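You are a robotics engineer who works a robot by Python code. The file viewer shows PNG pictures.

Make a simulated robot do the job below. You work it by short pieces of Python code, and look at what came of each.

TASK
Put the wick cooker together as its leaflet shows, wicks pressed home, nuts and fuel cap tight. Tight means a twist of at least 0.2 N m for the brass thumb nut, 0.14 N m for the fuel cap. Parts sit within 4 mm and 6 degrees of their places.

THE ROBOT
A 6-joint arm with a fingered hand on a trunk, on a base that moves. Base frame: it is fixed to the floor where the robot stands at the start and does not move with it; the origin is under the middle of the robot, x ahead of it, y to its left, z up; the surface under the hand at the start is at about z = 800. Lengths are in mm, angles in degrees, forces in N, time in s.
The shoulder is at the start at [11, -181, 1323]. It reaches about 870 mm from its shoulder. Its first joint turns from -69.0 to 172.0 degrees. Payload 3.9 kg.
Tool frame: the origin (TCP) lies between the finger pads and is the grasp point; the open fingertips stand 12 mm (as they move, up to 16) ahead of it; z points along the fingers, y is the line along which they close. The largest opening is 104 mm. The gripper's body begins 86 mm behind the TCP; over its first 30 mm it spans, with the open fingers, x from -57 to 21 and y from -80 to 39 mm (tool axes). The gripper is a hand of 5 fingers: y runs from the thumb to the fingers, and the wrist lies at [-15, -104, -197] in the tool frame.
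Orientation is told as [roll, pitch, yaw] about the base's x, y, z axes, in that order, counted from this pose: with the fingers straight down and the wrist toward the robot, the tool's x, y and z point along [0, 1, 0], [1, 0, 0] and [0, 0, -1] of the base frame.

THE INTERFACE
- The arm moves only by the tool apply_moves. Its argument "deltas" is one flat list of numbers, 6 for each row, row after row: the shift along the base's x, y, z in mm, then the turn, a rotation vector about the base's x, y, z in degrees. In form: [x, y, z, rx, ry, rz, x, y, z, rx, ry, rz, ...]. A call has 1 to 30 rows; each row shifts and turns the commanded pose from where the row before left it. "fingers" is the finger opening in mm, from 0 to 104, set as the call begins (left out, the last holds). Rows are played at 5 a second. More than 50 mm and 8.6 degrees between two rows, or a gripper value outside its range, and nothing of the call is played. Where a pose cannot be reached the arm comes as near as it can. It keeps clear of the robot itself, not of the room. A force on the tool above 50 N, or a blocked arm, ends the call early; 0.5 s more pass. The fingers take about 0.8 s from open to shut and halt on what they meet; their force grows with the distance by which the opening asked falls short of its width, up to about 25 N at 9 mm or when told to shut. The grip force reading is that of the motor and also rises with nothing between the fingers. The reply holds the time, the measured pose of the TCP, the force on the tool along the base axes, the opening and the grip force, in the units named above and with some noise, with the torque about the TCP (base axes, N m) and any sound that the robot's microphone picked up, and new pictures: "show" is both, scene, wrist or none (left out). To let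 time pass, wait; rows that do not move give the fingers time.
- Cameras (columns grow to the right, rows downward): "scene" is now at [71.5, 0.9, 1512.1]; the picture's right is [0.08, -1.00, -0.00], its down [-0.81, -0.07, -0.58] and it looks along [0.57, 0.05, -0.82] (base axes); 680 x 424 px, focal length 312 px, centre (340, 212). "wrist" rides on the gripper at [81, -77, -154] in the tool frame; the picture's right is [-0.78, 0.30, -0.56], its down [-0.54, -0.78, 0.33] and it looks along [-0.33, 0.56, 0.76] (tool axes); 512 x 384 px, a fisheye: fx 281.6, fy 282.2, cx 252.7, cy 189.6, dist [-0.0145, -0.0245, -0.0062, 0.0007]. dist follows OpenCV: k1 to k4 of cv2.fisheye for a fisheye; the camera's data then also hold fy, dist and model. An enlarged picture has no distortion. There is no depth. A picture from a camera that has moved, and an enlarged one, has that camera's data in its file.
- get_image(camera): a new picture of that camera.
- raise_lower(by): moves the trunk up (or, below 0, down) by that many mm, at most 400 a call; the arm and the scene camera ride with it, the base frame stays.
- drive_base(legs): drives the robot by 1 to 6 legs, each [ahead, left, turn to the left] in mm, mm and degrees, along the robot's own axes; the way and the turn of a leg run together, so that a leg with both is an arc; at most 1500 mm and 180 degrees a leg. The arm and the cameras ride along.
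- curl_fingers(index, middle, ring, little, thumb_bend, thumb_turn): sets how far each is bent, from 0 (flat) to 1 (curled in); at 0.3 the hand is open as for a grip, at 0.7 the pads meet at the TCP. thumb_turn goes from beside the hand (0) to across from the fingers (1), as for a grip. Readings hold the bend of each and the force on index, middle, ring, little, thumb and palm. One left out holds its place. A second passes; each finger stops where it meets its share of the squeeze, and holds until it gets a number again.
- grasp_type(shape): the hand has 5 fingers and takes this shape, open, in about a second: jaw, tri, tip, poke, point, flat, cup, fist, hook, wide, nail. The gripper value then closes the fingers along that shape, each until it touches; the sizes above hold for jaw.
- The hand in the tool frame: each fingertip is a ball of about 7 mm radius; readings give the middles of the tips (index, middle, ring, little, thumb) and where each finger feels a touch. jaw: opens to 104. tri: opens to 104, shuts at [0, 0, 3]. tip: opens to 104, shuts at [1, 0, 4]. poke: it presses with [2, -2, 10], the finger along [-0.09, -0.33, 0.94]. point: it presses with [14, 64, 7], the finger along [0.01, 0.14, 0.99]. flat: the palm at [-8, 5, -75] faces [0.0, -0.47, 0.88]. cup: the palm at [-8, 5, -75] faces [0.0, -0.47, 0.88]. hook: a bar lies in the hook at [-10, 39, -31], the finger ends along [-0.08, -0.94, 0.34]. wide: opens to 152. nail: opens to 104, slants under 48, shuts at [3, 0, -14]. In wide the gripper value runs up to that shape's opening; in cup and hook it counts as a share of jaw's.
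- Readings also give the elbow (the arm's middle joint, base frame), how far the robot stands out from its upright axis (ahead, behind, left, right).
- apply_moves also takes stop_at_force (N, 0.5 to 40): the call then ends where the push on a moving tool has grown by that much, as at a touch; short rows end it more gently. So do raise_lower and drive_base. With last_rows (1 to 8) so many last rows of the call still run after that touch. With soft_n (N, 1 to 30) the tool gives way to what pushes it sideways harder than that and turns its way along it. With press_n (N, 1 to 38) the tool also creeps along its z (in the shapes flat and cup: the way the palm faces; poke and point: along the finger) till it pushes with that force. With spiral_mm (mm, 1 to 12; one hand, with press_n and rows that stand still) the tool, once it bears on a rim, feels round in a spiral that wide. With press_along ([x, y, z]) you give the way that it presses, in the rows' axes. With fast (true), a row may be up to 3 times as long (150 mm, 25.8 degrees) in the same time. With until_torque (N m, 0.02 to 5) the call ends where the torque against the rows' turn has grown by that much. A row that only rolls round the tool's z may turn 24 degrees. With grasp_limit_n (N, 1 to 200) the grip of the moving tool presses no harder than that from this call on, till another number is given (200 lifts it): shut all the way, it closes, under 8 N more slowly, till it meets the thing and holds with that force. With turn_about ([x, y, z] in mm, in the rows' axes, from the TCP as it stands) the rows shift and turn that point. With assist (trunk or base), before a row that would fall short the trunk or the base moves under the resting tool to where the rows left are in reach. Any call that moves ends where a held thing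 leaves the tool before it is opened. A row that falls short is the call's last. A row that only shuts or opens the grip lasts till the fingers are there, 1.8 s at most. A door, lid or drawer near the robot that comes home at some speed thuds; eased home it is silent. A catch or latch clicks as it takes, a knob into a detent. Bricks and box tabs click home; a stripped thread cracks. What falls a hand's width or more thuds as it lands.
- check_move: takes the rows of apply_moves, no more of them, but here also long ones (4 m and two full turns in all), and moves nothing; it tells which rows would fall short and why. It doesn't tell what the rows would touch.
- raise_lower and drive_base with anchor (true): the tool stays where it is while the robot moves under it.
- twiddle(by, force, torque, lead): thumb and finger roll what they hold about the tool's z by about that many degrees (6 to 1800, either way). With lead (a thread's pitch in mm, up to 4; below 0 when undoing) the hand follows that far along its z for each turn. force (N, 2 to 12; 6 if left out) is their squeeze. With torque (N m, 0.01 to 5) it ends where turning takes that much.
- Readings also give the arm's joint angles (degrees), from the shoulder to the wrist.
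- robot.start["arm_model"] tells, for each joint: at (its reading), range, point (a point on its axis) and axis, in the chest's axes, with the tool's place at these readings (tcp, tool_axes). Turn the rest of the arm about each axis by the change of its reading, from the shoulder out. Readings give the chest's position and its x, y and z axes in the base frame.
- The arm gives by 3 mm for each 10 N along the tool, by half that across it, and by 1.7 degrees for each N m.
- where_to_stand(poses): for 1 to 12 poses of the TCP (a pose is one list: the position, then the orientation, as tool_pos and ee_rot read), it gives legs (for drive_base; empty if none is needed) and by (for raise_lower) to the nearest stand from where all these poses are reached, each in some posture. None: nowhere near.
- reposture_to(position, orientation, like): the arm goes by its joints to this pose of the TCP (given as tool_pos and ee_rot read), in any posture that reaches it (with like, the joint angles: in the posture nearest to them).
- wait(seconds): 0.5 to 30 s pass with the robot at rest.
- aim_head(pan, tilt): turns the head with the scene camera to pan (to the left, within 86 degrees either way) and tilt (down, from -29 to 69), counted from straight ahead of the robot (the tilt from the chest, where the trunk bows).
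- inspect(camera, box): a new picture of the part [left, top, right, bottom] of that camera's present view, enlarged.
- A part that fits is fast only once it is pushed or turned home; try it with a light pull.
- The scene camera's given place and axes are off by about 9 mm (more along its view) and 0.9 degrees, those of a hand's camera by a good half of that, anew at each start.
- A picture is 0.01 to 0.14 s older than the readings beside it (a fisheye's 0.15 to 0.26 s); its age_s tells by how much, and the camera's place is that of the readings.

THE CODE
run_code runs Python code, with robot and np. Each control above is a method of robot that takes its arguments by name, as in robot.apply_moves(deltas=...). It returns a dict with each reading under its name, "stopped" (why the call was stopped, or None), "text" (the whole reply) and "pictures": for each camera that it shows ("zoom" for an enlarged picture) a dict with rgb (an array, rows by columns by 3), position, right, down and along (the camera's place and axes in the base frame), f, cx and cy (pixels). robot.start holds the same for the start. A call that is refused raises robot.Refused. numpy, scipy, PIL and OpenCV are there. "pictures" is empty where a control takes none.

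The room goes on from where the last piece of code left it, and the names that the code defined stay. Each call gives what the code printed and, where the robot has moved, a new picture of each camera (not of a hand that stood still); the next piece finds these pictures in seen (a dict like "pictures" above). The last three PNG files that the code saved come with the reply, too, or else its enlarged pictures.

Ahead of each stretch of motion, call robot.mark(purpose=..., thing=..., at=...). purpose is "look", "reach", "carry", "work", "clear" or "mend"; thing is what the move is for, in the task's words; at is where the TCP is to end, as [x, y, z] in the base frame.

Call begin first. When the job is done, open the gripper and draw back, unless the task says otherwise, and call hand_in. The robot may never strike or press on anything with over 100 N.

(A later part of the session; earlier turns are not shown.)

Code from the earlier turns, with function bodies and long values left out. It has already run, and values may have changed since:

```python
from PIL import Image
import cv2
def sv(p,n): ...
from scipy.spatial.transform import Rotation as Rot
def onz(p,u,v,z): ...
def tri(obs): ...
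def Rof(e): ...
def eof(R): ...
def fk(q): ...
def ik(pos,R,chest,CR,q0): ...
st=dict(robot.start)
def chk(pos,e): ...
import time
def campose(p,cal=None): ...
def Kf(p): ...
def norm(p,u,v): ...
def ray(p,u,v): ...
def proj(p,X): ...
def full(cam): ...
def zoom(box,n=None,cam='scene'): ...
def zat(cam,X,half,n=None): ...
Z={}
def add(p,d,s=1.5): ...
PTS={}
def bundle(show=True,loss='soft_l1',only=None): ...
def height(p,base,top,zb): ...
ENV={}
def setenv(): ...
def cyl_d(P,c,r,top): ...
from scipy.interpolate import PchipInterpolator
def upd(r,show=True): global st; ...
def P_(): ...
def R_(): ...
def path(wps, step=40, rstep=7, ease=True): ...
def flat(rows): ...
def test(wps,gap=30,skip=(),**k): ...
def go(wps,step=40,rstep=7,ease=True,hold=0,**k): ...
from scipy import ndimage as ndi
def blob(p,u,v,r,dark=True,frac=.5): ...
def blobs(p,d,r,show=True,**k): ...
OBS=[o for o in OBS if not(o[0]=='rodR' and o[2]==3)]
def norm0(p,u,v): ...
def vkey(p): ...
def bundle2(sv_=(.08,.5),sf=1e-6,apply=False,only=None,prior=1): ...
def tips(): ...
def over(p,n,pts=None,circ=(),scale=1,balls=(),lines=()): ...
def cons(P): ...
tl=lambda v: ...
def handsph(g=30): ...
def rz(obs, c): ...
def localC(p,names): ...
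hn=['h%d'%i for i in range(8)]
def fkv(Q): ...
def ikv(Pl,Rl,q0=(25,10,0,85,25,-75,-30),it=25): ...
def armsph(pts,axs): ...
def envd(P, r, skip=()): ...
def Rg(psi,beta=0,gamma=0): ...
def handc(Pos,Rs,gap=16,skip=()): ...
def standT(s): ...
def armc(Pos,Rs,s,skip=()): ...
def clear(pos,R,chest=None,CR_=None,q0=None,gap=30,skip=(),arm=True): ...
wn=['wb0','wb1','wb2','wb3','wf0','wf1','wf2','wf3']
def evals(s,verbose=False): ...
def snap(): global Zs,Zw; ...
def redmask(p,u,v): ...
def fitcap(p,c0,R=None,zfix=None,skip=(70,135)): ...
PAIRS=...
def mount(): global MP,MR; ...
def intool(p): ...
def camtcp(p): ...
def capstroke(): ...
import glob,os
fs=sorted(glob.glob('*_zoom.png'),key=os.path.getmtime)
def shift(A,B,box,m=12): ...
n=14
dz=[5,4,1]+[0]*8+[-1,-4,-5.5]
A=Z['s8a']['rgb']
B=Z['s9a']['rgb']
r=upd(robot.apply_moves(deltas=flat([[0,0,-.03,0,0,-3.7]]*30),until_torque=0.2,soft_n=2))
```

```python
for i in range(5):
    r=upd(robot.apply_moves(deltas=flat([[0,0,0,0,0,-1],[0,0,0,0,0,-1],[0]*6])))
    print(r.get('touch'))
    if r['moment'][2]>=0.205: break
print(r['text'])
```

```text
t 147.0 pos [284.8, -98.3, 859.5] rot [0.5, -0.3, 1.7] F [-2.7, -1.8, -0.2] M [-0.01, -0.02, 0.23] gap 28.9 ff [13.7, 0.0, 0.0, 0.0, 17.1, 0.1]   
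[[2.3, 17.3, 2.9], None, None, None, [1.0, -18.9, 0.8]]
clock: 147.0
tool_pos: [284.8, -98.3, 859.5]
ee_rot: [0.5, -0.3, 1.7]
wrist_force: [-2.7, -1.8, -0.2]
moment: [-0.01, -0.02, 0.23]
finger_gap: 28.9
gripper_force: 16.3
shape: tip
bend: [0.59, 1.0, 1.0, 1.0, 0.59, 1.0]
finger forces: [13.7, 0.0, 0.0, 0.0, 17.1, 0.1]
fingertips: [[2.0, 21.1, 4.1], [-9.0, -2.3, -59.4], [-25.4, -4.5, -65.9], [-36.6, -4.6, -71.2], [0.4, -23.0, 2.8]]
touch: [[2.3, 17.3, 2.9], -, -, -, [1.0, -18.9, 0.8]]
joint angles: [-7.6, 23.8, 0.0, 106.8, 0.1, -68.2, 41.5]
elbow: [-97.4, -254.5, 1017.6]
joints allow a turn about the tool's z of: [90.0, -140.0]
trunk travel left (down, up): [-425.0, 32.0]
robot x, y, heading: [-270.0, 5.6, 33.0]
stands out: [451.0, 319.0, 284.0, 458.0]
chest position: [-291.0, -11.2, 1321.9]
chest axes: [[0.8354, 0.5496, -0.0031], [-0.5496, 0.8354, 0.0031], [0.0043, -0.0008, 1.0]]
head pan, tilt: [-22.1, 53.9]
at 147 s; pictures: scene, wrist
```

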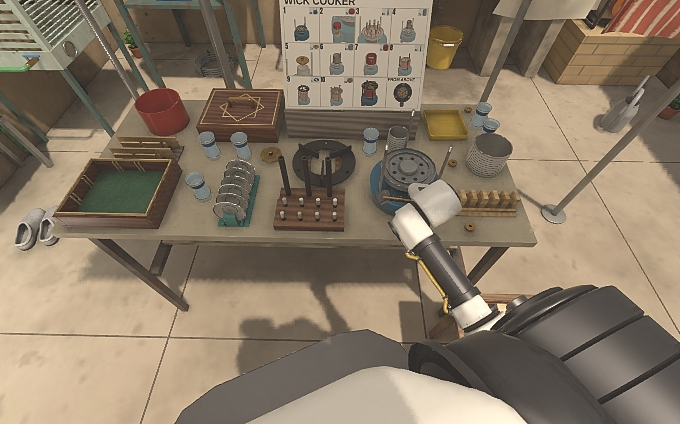

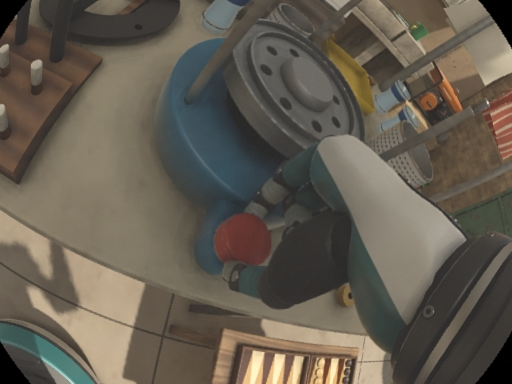

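```python
for n in hn+['rodB','rodL','rodR','rodLb','rodRb','neck']: PTS[n]=PTS[n]+[2.3,2.1,0]
OBS0=list(OBS)
C=np.mean([PTS[n] for n in hn],0);setenv();ENV['burner']=(C[:2],75,907);ENV['tank']=(C[:2],100,857);ENV['cap']=(np.array([284.5,-98]),20,864)
for n in('rodB','rodL','rodR'): ENV[n]=(PTS[n][:2].copy(),4,1028)
robot.mark(purpose='clear',thing='fuel cap',at=[280,-98,895])
r=upd(robot.apply_moves(deltas=flat([[0]*6,[0]*6,[0,0,8,0,0,0],[-3,0,22,0,0,2]]),fingers=43))
robot.mark(purpose='reach',thing='wick',at=[257,98.6,853])
w=[([262,-40,915],[0,0,25]),([256,70,905],[0,0,55]),([257.3,98.6,876],[0,0,62])]
ok,c=test(w,gap=30)
if ok and c>8:
    go(w,fingers=24,hold=2)
    def snap(n=None):
        global Zw,Zs
        Zw=zoom([195,195,295,295],None,'wrist');Zs=zat('scene',P_()+[0,0,-10],20);PAIRS.append((Zw,st['tool_pos'],st['ee_rot']))
        if n: Z[n+'w']=Zw;Z[n+'s']=Zs
    snap('k0');X=PTS['wf3'];k=dict(circ=[(X,4.5),([*X[:2],821],5)],balls=[(t,7) for t in tips()[::4]])
    over(Zw,'a.png',{'x':X},scale=2,**k);over(Zs,'b.png',scale=2,**k)
    Z['s10']=zoom([355,130,470,240]);over(Z['s10'],'c.png',scale=2)
```

```text
t 149.5 pos [282.8, -95.7, 889.2] rot [0.3, -0.2, 3.1] F [-1.0, 0.5, -0.7] M [0.02, -0.01, 0.01] gap 43.0 ff [0.0, 0.0, 0.1, 0.0, 0.1, 0.1]   
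10 rows; every row is in reach ; clear [(16, 'burner', 'hand5'), (20, 'cap', 'hand0'), (27, 'burner', 'hand3'), (29, 'tank', 'hand0')] q [ 11.   7.   0. 100.  24. -78. -26.]
t 152.3 pos [257.3, 98.2, 874.1] rot [0.1, -0.4, 62.2] F [0.2, 0.4, -0.4] M [0.01, 0.01, -0.03] gap 25.0 ff [0.0, 0.0, 0.0, 0.0, 0.1, 0.1]
at 152 s; pictures: scene, wrist, a.png, b.png, c.png
```

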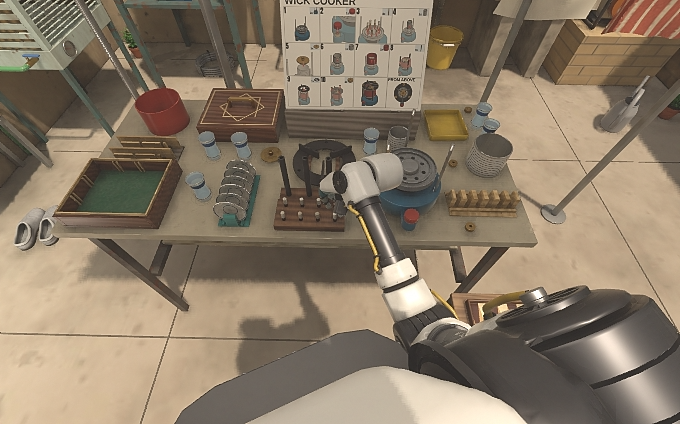

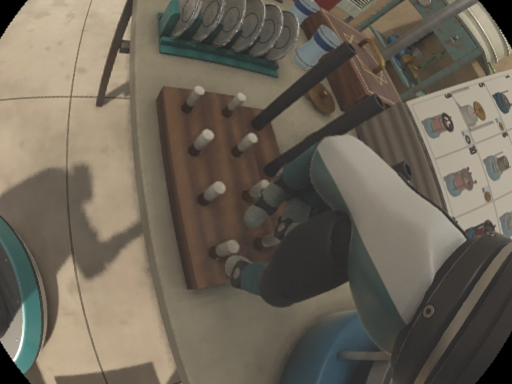

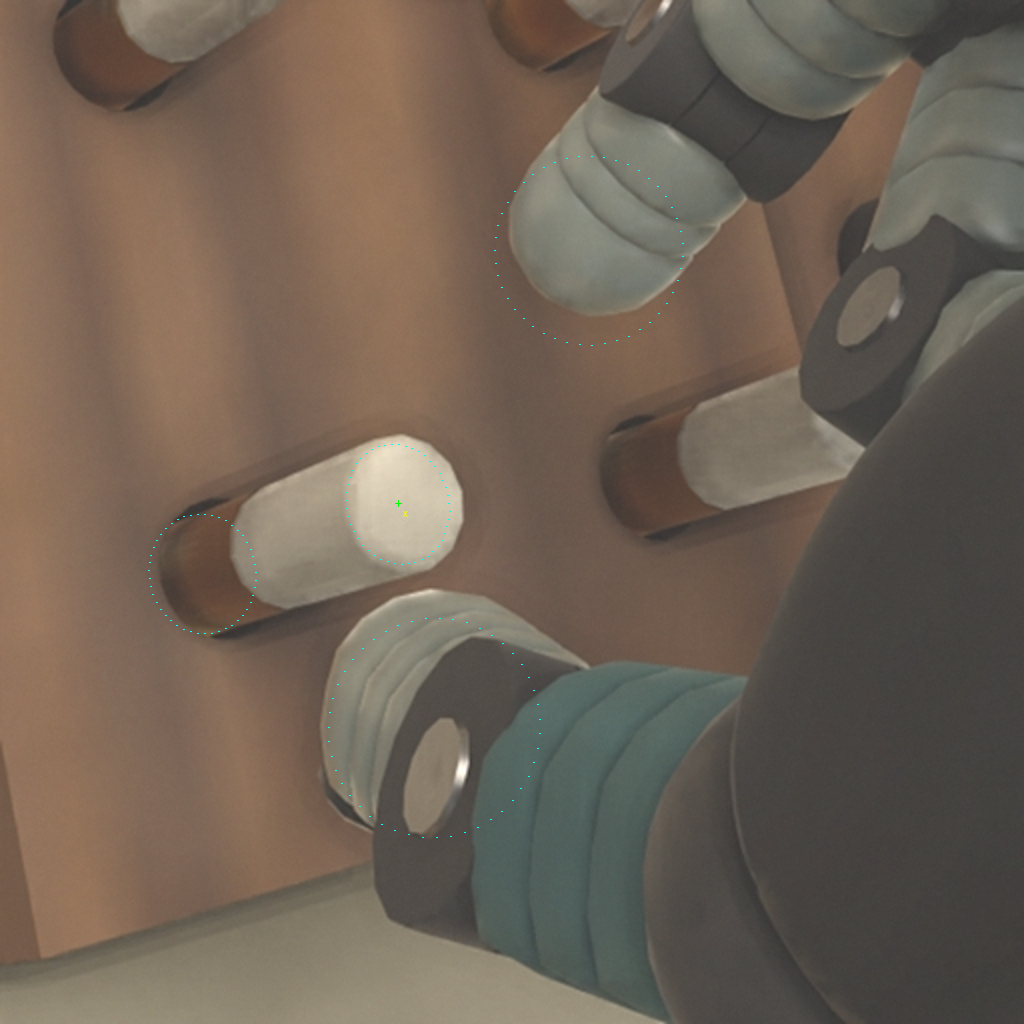

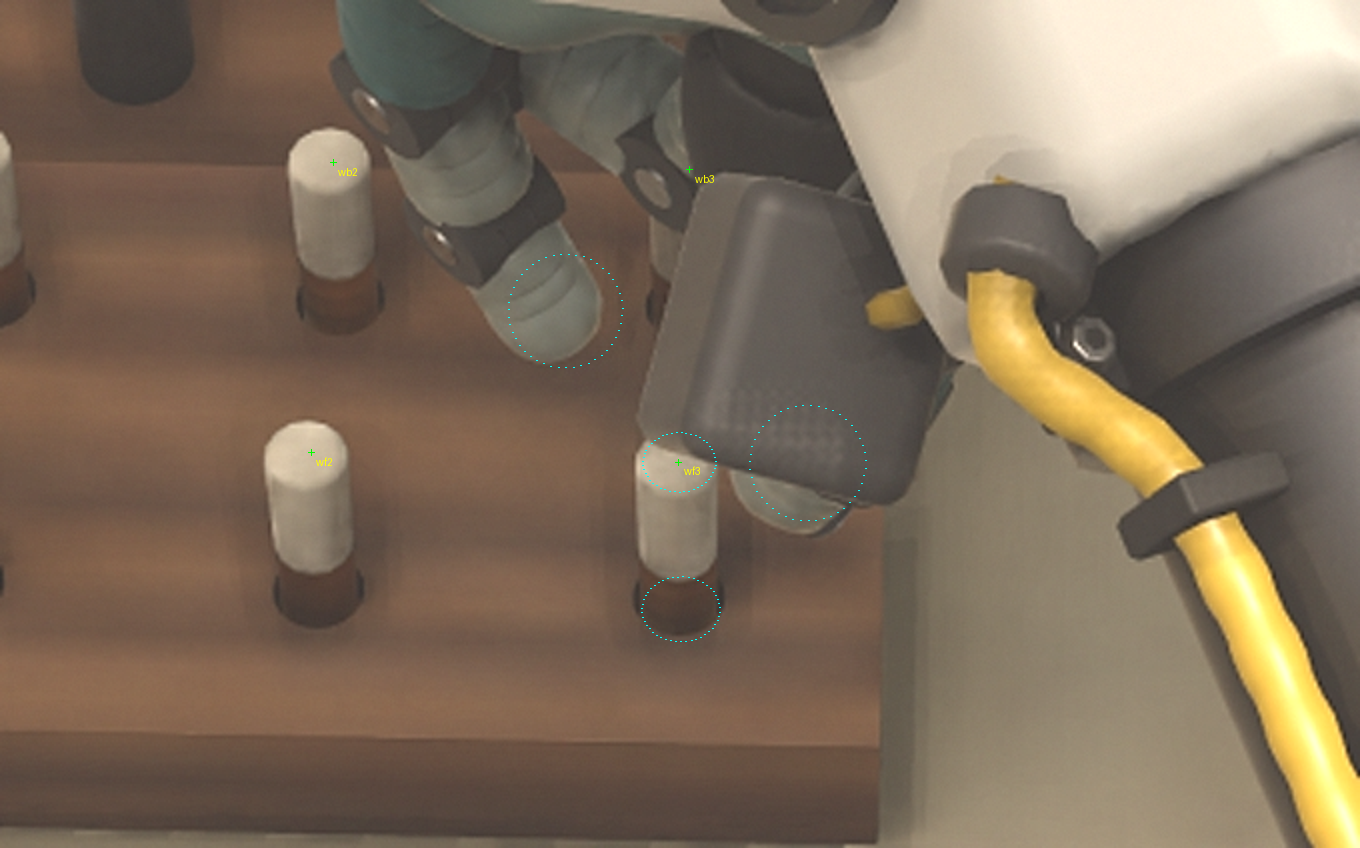

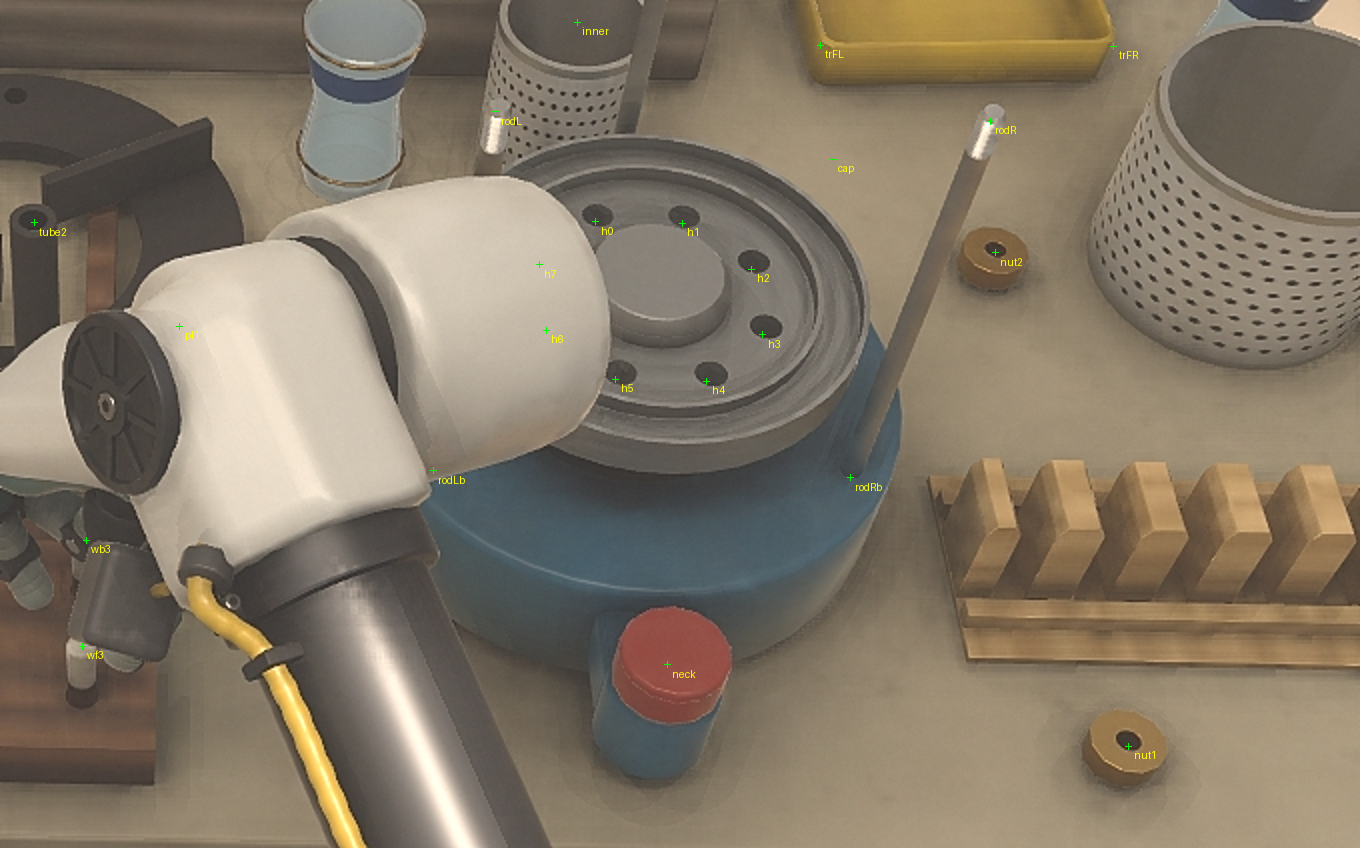

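```python
EST=(P_()+camtcp(Zw)[0])/2;print(EST,camtcp(Zw)[0])
def P_(): return EST.copy()
def mv(rows,show=True,**k):
    global EST
    rows=np.array(rows,float).reshape(-1,6);r=upd(robot.apply_moves(deltas=flat(rows),**k),show)
    m=np.array(r['tool_pos']);d=rows[:,:3].sum(0)
    if r['stopped'] or any(x in k for x in('press_n','soft_n','until_torque')): EST=m
    else:
        K=.35 if np.linalg.norm(d)<60 else .55;EST=EST+d;EST+=K*(m-EST)
    return r
def go(wps,step=40,rstep=7,ease=True,hold=0,**k):
    rows,_=path(wps,step,rstep,ease)
    if hold: rows=np.r_[rows,np.zeros((hold,6))]
    for i in range(0,len(rows),30):
        r=mv(rows[i:i+30],**k)
        if r['stopped']: break
    return r
X=onz(Zw,202.5,252,854.3);print(X)
go([([*((X+PTS['wf3'])/2)[:2],852],[0,0,62])],step=14)
r=mv(np.zeros((1,6)),fingers=0,grasp_limit_n=14);print(r['fingertips'],r.get('touch'))
snap('k1');over(Zw,'b.png',{})
robot.mark(purpose='carry',thing='wick',at=[float(x) for x in PTS['h7']+[0,0,25]])
r=mv([[0,0,6,0,0,0],[0,0,12,0,0,0],[0,0,16,0,0,0],[0,0,10,0,0,0],[0]*6]);print(r['fingertips'],r.get('touch'))
snap('k2');over(Zw,'a.png',{},scale=2);over(Zs,'c.png',{},scale=2)
```

```text
[257.   98.6 873.8] [256.7  98.9 873.5]
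[257.7  98.5 854.3]
t 154.1 pos [257.1, 97.7, 853.1] rot [0.1, 0.1, 62.0] F [0.5, 0.5, 0.2] M [-0.04, -0.02, 0.02] gap 25.0 ff [0.0, 0.0, 0.0, 0.1, 0.0, 0.0]   
t 155.6 pos [257.1, 97.7, 853.0] rot [0.0, 0.1, 62.0] F [-0.6, 0.4, 0.3] M [-0.02, 0.02, 0.01] gap 6.6 ff [12.2, 0.1, 0.0, 0.1, 12.2, 0.0]   
[[1.3, 7.9, 4.2], [-9.3, -3.6, -52.2], [-24.5, -6.3, -61.0], [-35.9, -6.8, -67.1], [0.1, -10.8, 2.6]] [[0.3, 4.4, 4.4], None, None, None, [-1.3, -6.4, 2.9]]
t 156.8 pos [257.1, 97.2, 897.6] rot [-0.1, 0.0, 62.0] F [0.0, -0.1, -0.3] M [0.02, 0.02, 0.03] gap 6.6 ff [12.2, 0.0, 0.0, 0.0, 12.1, 0.0]   
[[1.3, 7.9, 4.2], [-8.2, -1.9, -58.9], [-24.6, -5.0, -66.2], [-37.1, -5.9, -69.0], [0.1, -10.8, 2.6]] [[-0.2, 4.8, 3.8], None, None, None, [-1.0, -5.7, 2.8]]
at 157 s; pictures: scene, wrist, b.png, a.png, c.png
```

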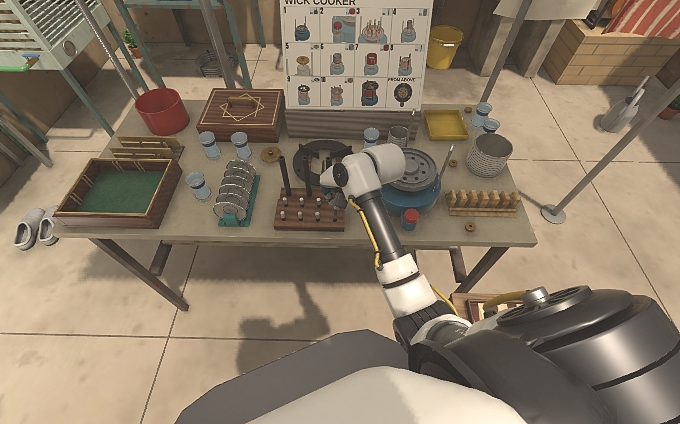

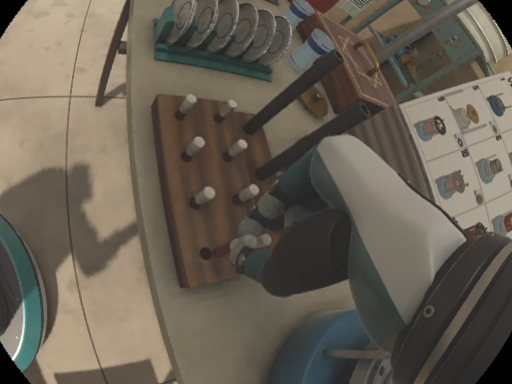

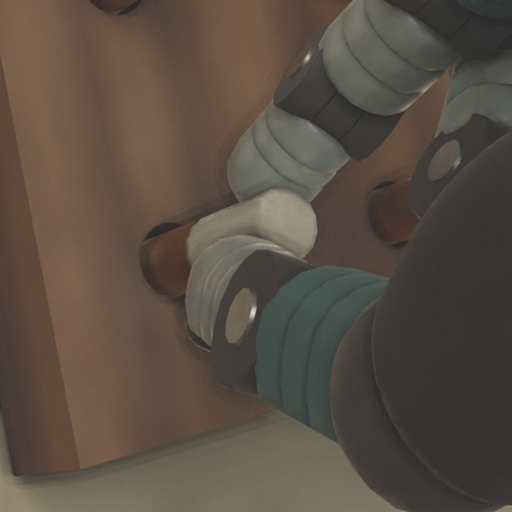

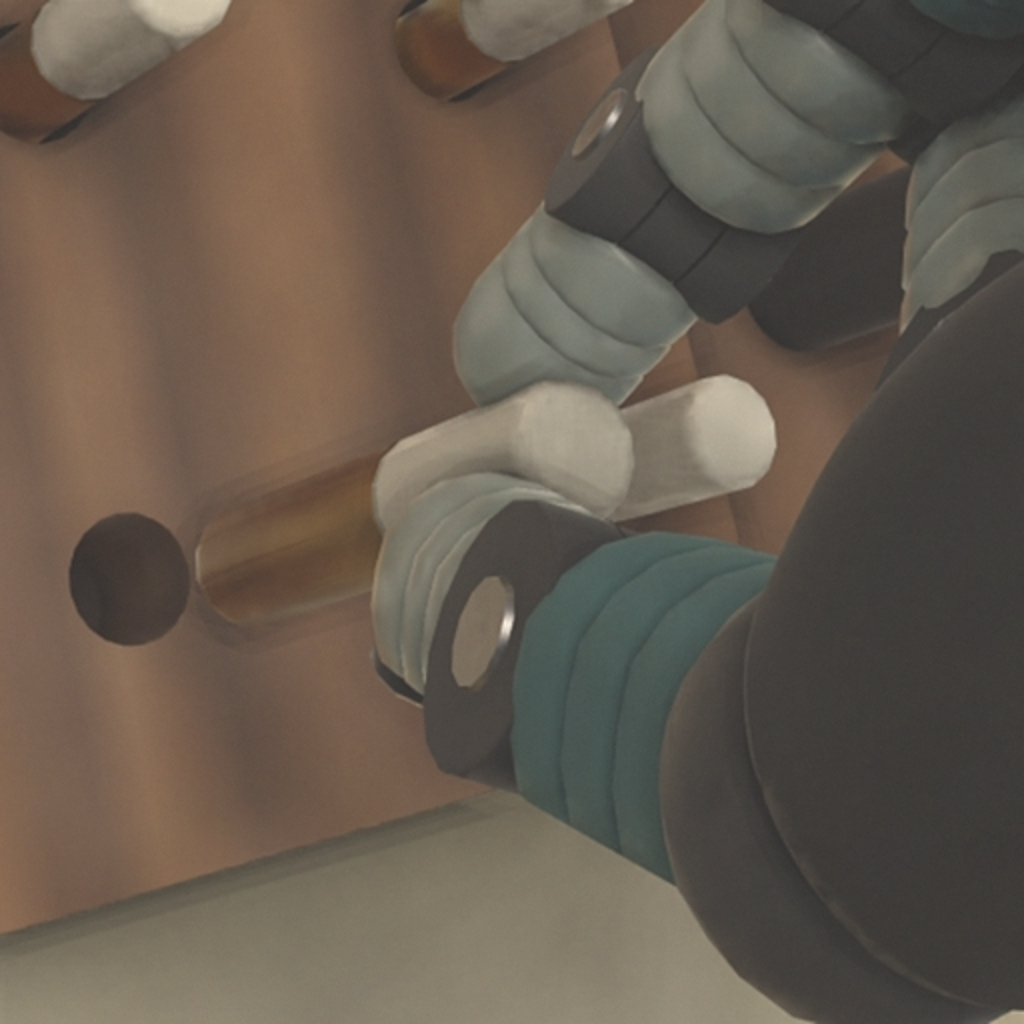

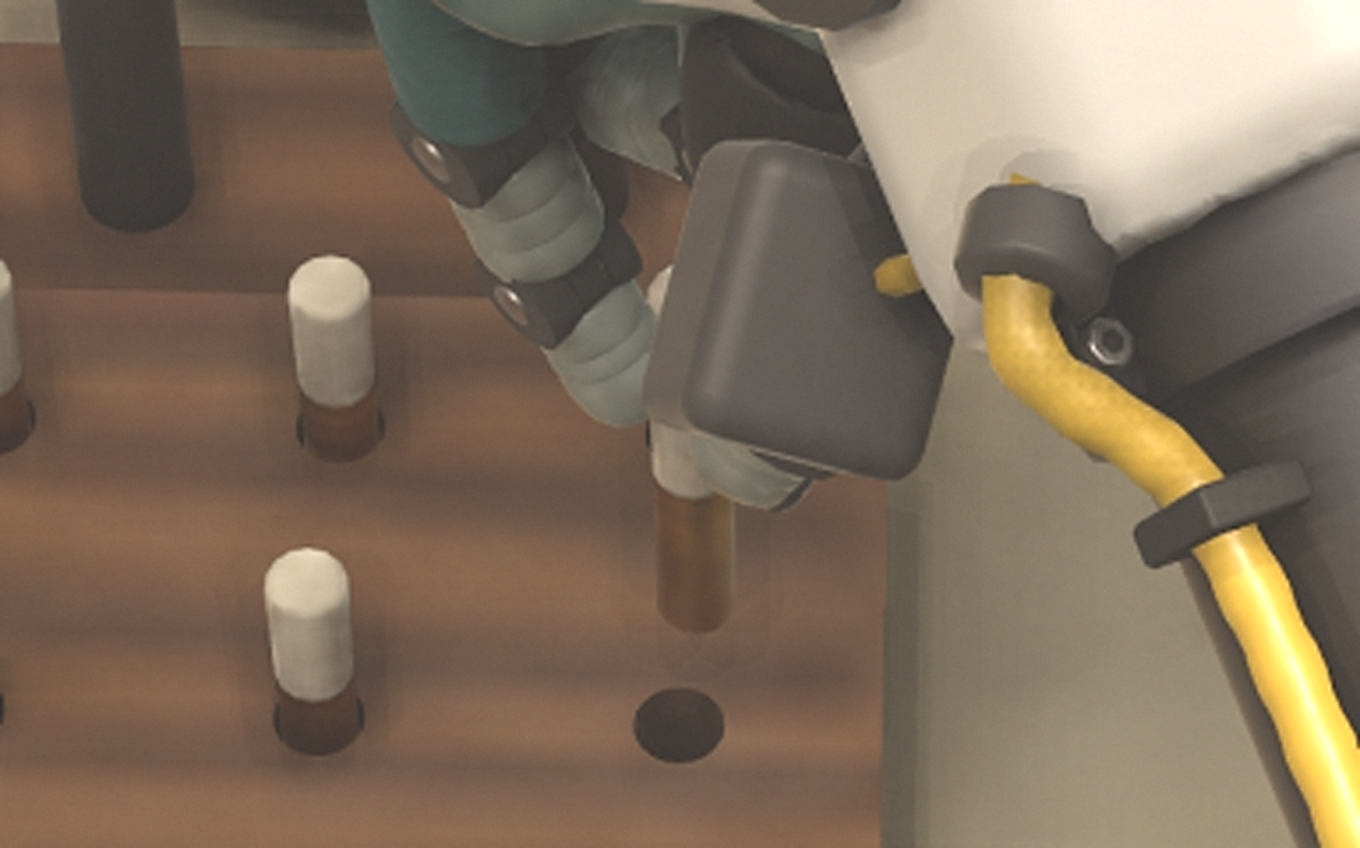

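```python
Bw,res=tri([(Zw,247/2,564/2),(Zs,696/2,603/2)]);tc,Rt=camtcp(Zw);print('bottom',Bw,res,Rt.T@(Bw-tc))
pt=intool(Zw)
def onplane(p,u,v,P0,n):
    o,d=ray(p,u,v);return o+d*np.dot(np.array(P0)-o,n)/np.dot(d,n)
for z in (-1,-2,-3): print('top',onplane(pt,286,225,[0,0,z],[0,0,1]))
for z in (46,48,50,52): print('bot',onplane(pt,123.5,282,[0,0,z],[0,0,1]))
print('rack hole',tri([(Zw,129/2,579/2),(Zs,679/2,725/2)]))
HELD=np.zeros((0,4));_hs=handsph
def handsph(g=30):
    H=_hs(g);return np.r_[H[:-6],HELD,H[-6:]]
def holdwick(beta,L=48):
    global HELD
    d=Rg(0,beta).T@[0,0,-1];HELD=np.array([[*(np.array([0,0,3.])+d*t),5] for t in np.linspace(5,L-8,6)])
def drop():
    global HELD
    HELD=np.zeros((0,4))
from scipy.optimize import minimize
def curve(ps,rv,n=36):
    seg=np.maximum(np.linalg.norm(np.diff(ps,axis=0),axis=1)/40,np.linalg.norm(np.diff(rv,axis=0),axis=1)/7)+1e-6
    s=np.r_[0,np.cumsum(seg)];return PchipInterpolator(s,np.c_[ps,rv])(np.linspace(0,s[-1],n)),s[-1]
def armnow(Pos,Rs,skip=()):
    ch=np.array(st['chest position']);Rb=np.array(st['chest axes']).T
    Q,e,pts,axs=ikv((Pos-ch)@Rb,Rb.T@Rs,st['joint angles'],it=14);S,r=armsph(pts,axs);el=pts[:,3]
    body=np.interp(el[:,0],[-20,60,110,175,200,260,300],[-120,-150,-160,-150,-126,-93,-85])-el[:,1]
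    return envd(S@Rb.T+ch,r,skip),e,Q,body
def plan(goal,Rgoal,gap=16,want=20,skip=(),up0=25,up1=25,seeds=None,arm=True,iters=260):
    p0=P_();Ra=Rot.from_matrix(R_());goal=np.array(goal,float);rvg=(Rot.from_matrix(Rgoal)*Ra.inv()).as_rotvec(degrees=True)
    c0,c1=handc(np.array([p0,goal]),np.array([R_(),Rgoal]),gap,skip)
    def build(x):
        ps=np.array([p0,x[0:3],x[4:7],goal+[0,0,up1],goal]);rv=np.outer([0,x[3]/100,x[7]/100,1,1],rvg)
        if up1==0: ps=np.delete(ps,3,0);rv=np.delete(rv,3,0)
        return ps,rv
    def cost(x,witharm=False):
        ps,rv=build(x);V,L=curve(ps,rv);Rs=(Rot.from_rotvec(V[:,3:],degrees=True)*Ra).as_matrix();P=V[:,:3]
        d=handc(P,Rs,gap,skip)
        need=np.minimum(want,np.minimum(c0-1+.2*np.linalg.norm(P-p0,axis=1),c1-1+.2*np.maximum(0,np.linalg.norm(P-goal,axis=1)-up1)))
        c=L+.6*np.maximum(0,need-d).max()+.03*np.maximum(0,need-d).sum()+.05*np.linalg.norm(np.diff(V[:,:3],2,axis=0),axis=1).sum()
        if witharm:
            da,e,Q,b=armnow(P[::3],Rs[::3],skip);c+=.3*np.maximum(0,15-da).max()+e.max()*.5+.1*np.maximum(0,-b).max()+.3*np.maximum(0,np.abs(Q[:,5])-111).max()
        return c
    best=[];zt=max(p0[2],goal[2]+up1)
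    dirn=(goal-p0)*[1,1,0];nrm=np.array([-dirn[1],dirn[0],0]);nrm/=np.linalg.norm(nrm)+1e-9
    for dz in(10,60,120):
        for off in(-60,0,60):
            a=p0+dirn*.2+nrm*off*.7;b=p0+dirn*.8+nrm*off;a[2]=(p0[2]+2*zt)/3+dz;b[2]=zt+dz
            x=np.r_[a,25,b,85];best.append((cost(x,arm),x))
    best.sort(key=lambda t:t[0]);out=[]
    for c,x in best[:2]:
        s=minimize(cost,x,args=(arm,),method='Nelder-Mead',options=dict(maxfev=iters,initial_simplex=np.r_[x[None],x+25*np.eye(8)]));out.append((s.fun,s.x))
    c,x=min(out,key=lambda t:t[0]);ps,rv=build(x)
    return [(p,(Rot.from_rotvec(v,degrees=True)*Ra).as_matrix()) for p,v in zip(ps[1:],rv[1:])]
ENV['boss']=(C[:2],25,911);ENV['burner']=(C[:2],75,906);ENV['rack']=(np.array([270,165.]),95,823)
for n in wn[:-1]: ENV[n]=(PTS[n][:2],5,855)
```

```text
bottom [263.8  97.5 842. ] [0.3 0.3] [-5.9  4.1 56.2]
top [-2.6  1.1 -1. ]
top [-2.1  0.6 -2. ]
top [-1.5  0.1 -3. ]
bot [-1.9 -0.  46. ]
bot [-2.7  0.7 48. ]
bot [-3.5  1.5 50. ]
bot [-4.3  2.2 52. ]
rack hole (array([271.9, 101.8, 801.4]), array([0., 0.]))
at 157 s; pictures: none, as the robot has not moved
```

```python
def holeyaws(h,betas=(0,),z=22,gap=16,ys=range(-10,131,10),gam=0):
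    global HELD
    hh=HELD;drop()
    for b in betas:
        Rs=np.array([Rg(y,b,gam) for y in ys]);P=np.tile(PTS[h]+[0,0,z],(len(Rs),1));d=handc(P,Rs,gap,(h,));da,e,Q,body=armnow(P,Rs)
        print(h,'b',b,' '.join('%d:%d%s'%(y,min(x,a),'' if ee<1 and bb>0 and abs(q[5])<111 else 'x') for y,x,a,ee,bb,q in zip(ys,d,da,e,body,Q)))
    HELD=hh
holeyaws('h7',z=22);holdwick(0)
t0=time.time();w=plan(PTS['h7']+[0,0,62],Rg(70),gap=8);print(time.time()-t0,[(p.round(),eof(R).round()) for p,R in w])
ok,c=test(w,gap=8)
if ok and c>8:
    go(w,hold=2);snap('k3')
    Zd=zoom([135,165,315,345],None,'wrist');over(Zd,'a.png',scale=2);over(Zs,'b.png',scale=2)
```

```text
h7 b 0 -10:3 0:4 10:4 20:3 30:2 40:0 50:0 60:0 70:0 80:0 90:0 100:0x 110:0x 120:1x 130:2x
22.236462116241455 [(array([ 368.,   58., 1006.]), array([-0.,  0., 67.])), (array([ 389.,   40., 1019.]), array([ 0., -0., 72.])), (array([420., -36., 987.]), array([ 0.,  0., 70.])), (array([420., -36., 962.]), array([ 0.,  0., 70.]))]
9 rows; every row is in reach ; clear [(8, 'burner', 'hand66'), (13, 'boss', 'hand66'), (20, 'rodL', 'hand35'), (20, 'rodL', 'hand36')] q [ 35.  34.   0.  71.  55. -82. -45.]
at 157 s; pictures: scene, wrist
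```

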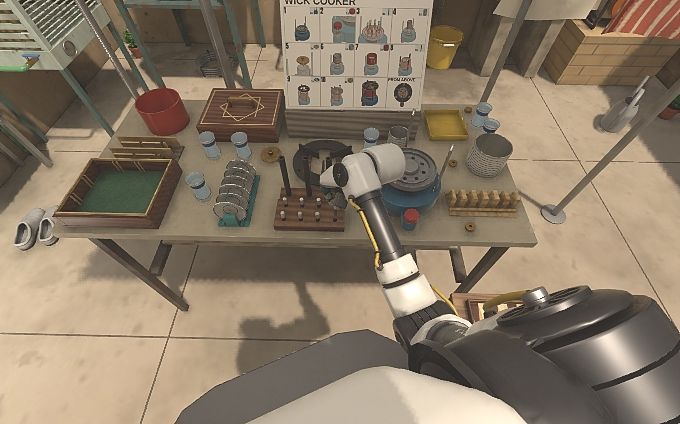

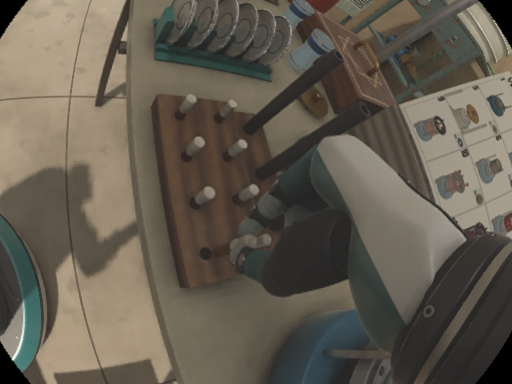

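```python
w=plan(PTS['h7']+[0,0,62],Rg(30),gap=8);print([(p.round(),eof(R).round()) for p,R in w])
ok,c=test(w,gap=8)
if ok and c>=7:
    go(w,hold=2);snap('k3')
    Zd=zoom([135,165,315,345],None,'wrist');over(Zd,'a.png',scale=2);over(Zs,'b.png',scale=2)
```

```text
[(array([ 372.,   47., 1002.]), array([-0., -0., 34.])), (array([ 400.,   30., 1024.]), array([-0., -0., 36.])), (array([420., -36., 987.]), array([ 0.,  0., 30.])), (array([420., -36., 962.]), array([ 0.,  0., 30.]))]
10 rows; every row is in reach ; clear [(8, 'burner', 'hand66'), (13, 'boss', 'hand66'), (19, 'rodL', 'hand35'), (21, 'rodL', 'hand36')] q [ 25.  29.   0.  86.  27. -74.   1.]
t 158.6 pos [364.6, 50.2, 997.2] rot [0.1, 0.3, 34.0] F [-0.1, 0.7, -0.6] M [-0.02, 0.01, 0.02] gap 0.2 ff [0.1, 0.1, 0.0, 0.0, 0.0, 0.1] STOP stopped in row 7: the held thing left the tool; the commanded pose is now the measured one
at 159 s; pictures: scene, wrist, a.png, b.png
```

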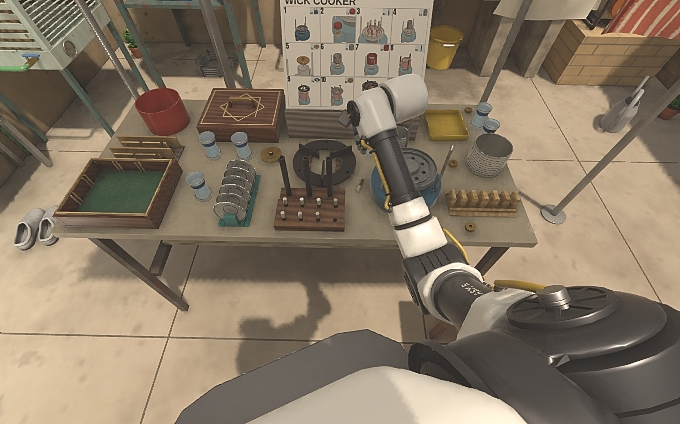

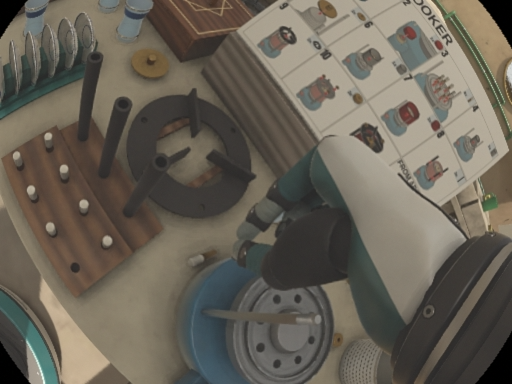

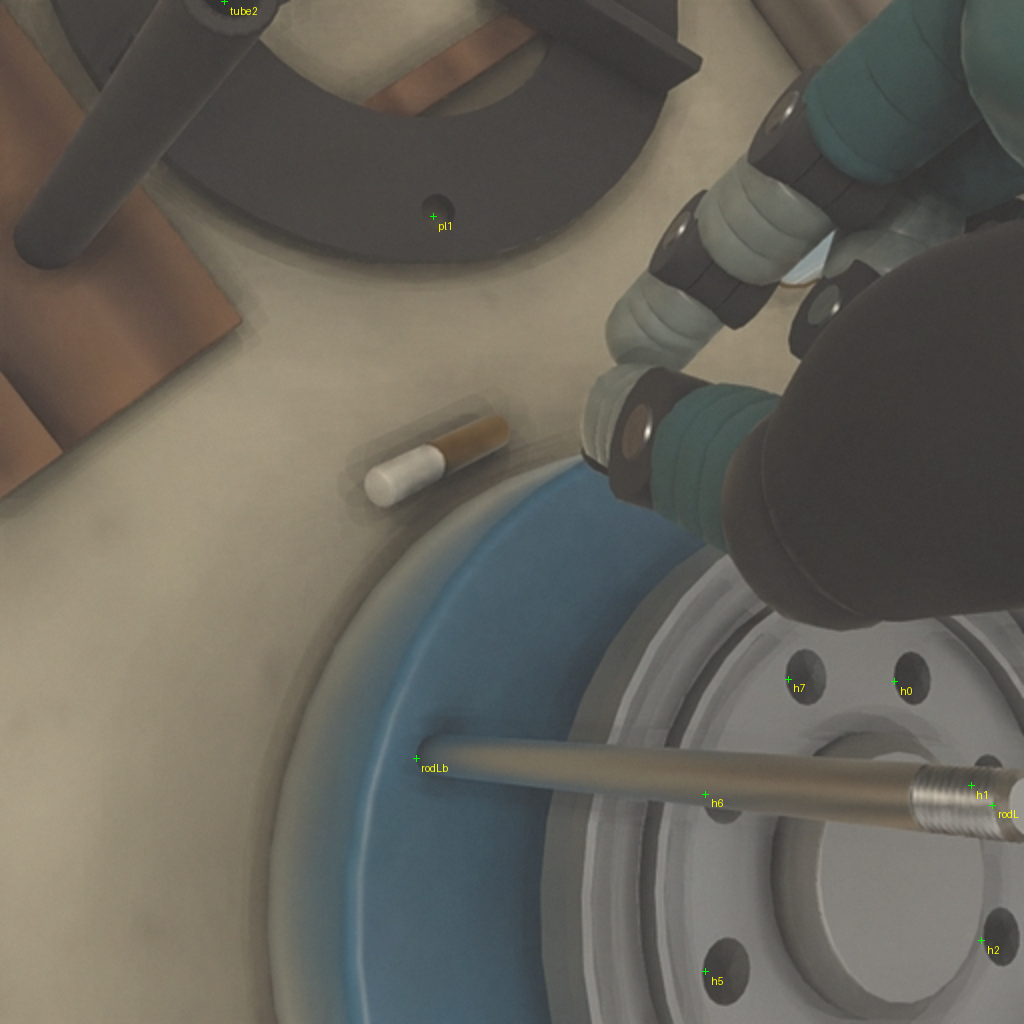

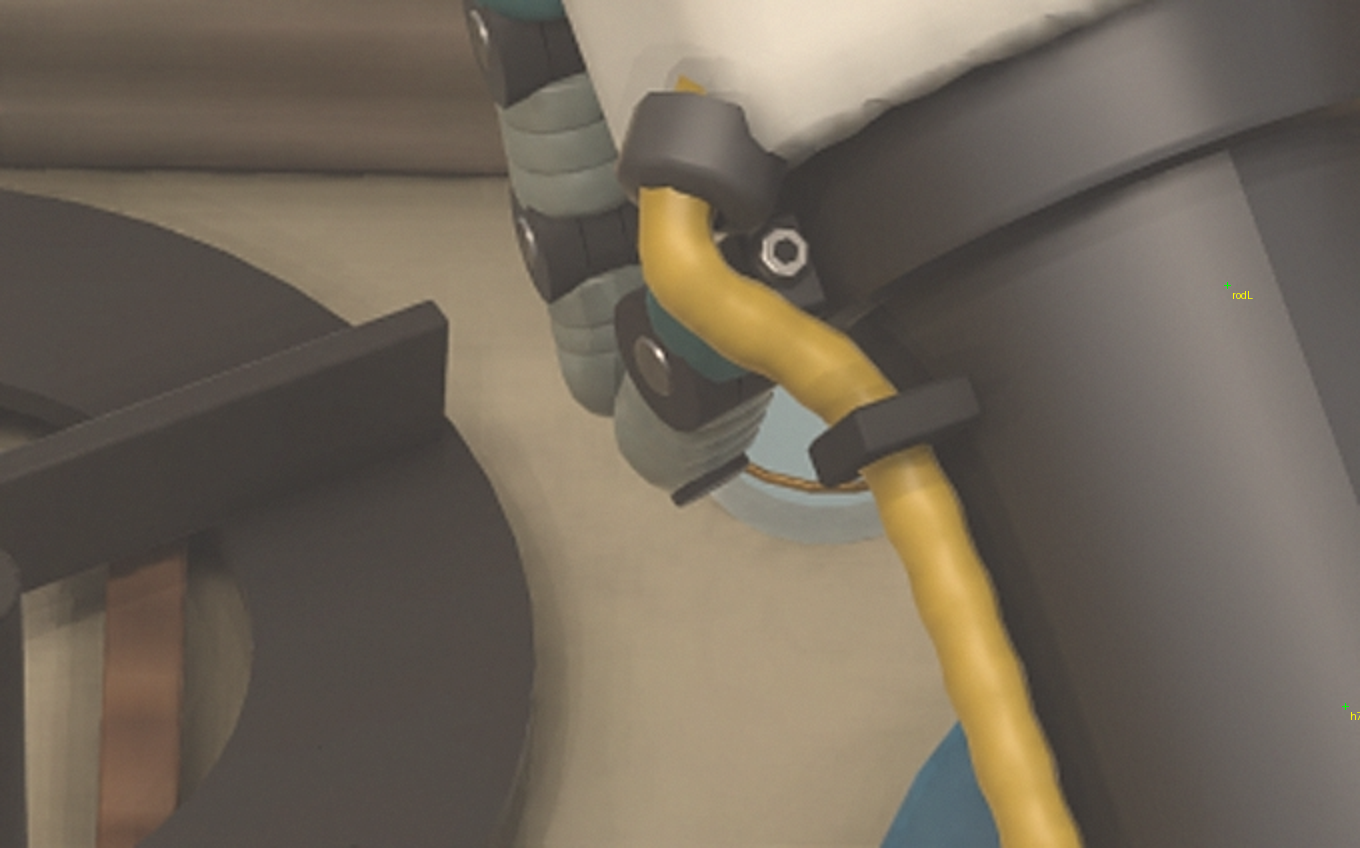

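```python
drop();r=upd(robot.wait(seconds=1));print(r['text'])
pw=zoom([100,130,320,384],None,'wrist');over(pw,'a.png',{},scale=2);ps=zoom([300,140,420,240]);over(ps,'b.png',{},scale=2)
```

```text
t 159.8 pos [364.6, 50.8, 994.6] rot [0.4, 0.5, 34.2] F [0.1, -0.6, -0.2] M [-0.02, -0.01, -0.01] gap 0.2 ff [0.0, 0.0, 0.1, 0.0, 0.0, 0.0]   
clock: 159.8
tool_pos: [364.6, 50.8, 994.6]
ee_rot: [0.4, 0.5, 34.2]
wrist_force: [0.1, -0.6, -0.2]
mean force: [0.09, -0.19, -0.21]
moment: [-0.02, -0.01, -0.01]
finger_gap: 0.2
gripper_force: 14.0
shape: tip
bend: [0.7, 0.99, 1.0, 1.0, 0.7, 1.0]
finger forces: [0.0, 0.0, 0.1, 0.0, 0.0, 0.0]
fingertips: [[2.2, 3.2, 3.6], [-7.7, -3.7, -57.4], [-24.9, -5.6, -63.8], [-36.3, -6.3, -68.7], [-0.8, -4.7, 2.1]]
joint angles: [26.4, 15.2, 0.0, 98.0, 15.5, -87.4, 1.5]
elbow: [27.9, -117.3, 1051.5]
trunk travel left (down, up): [-425.0, 32.0]
robot x, y, heading: [-270.0, 5.6, 33.0]
stands out: [596.0, 319.0, 284.0, 375.0]
chest position: [-289.2, -11.4, 1322.1]
chest axes: [[0.8354, 0.5497, -0.0046], [-0.5496, 0.8354, 0.0027], [0.0053, 0.0002, 1.0]]
head pan, tilt: [-22.1, 53.9]
at 160 s; pictures: scene, wrist, a.png, b.png
```

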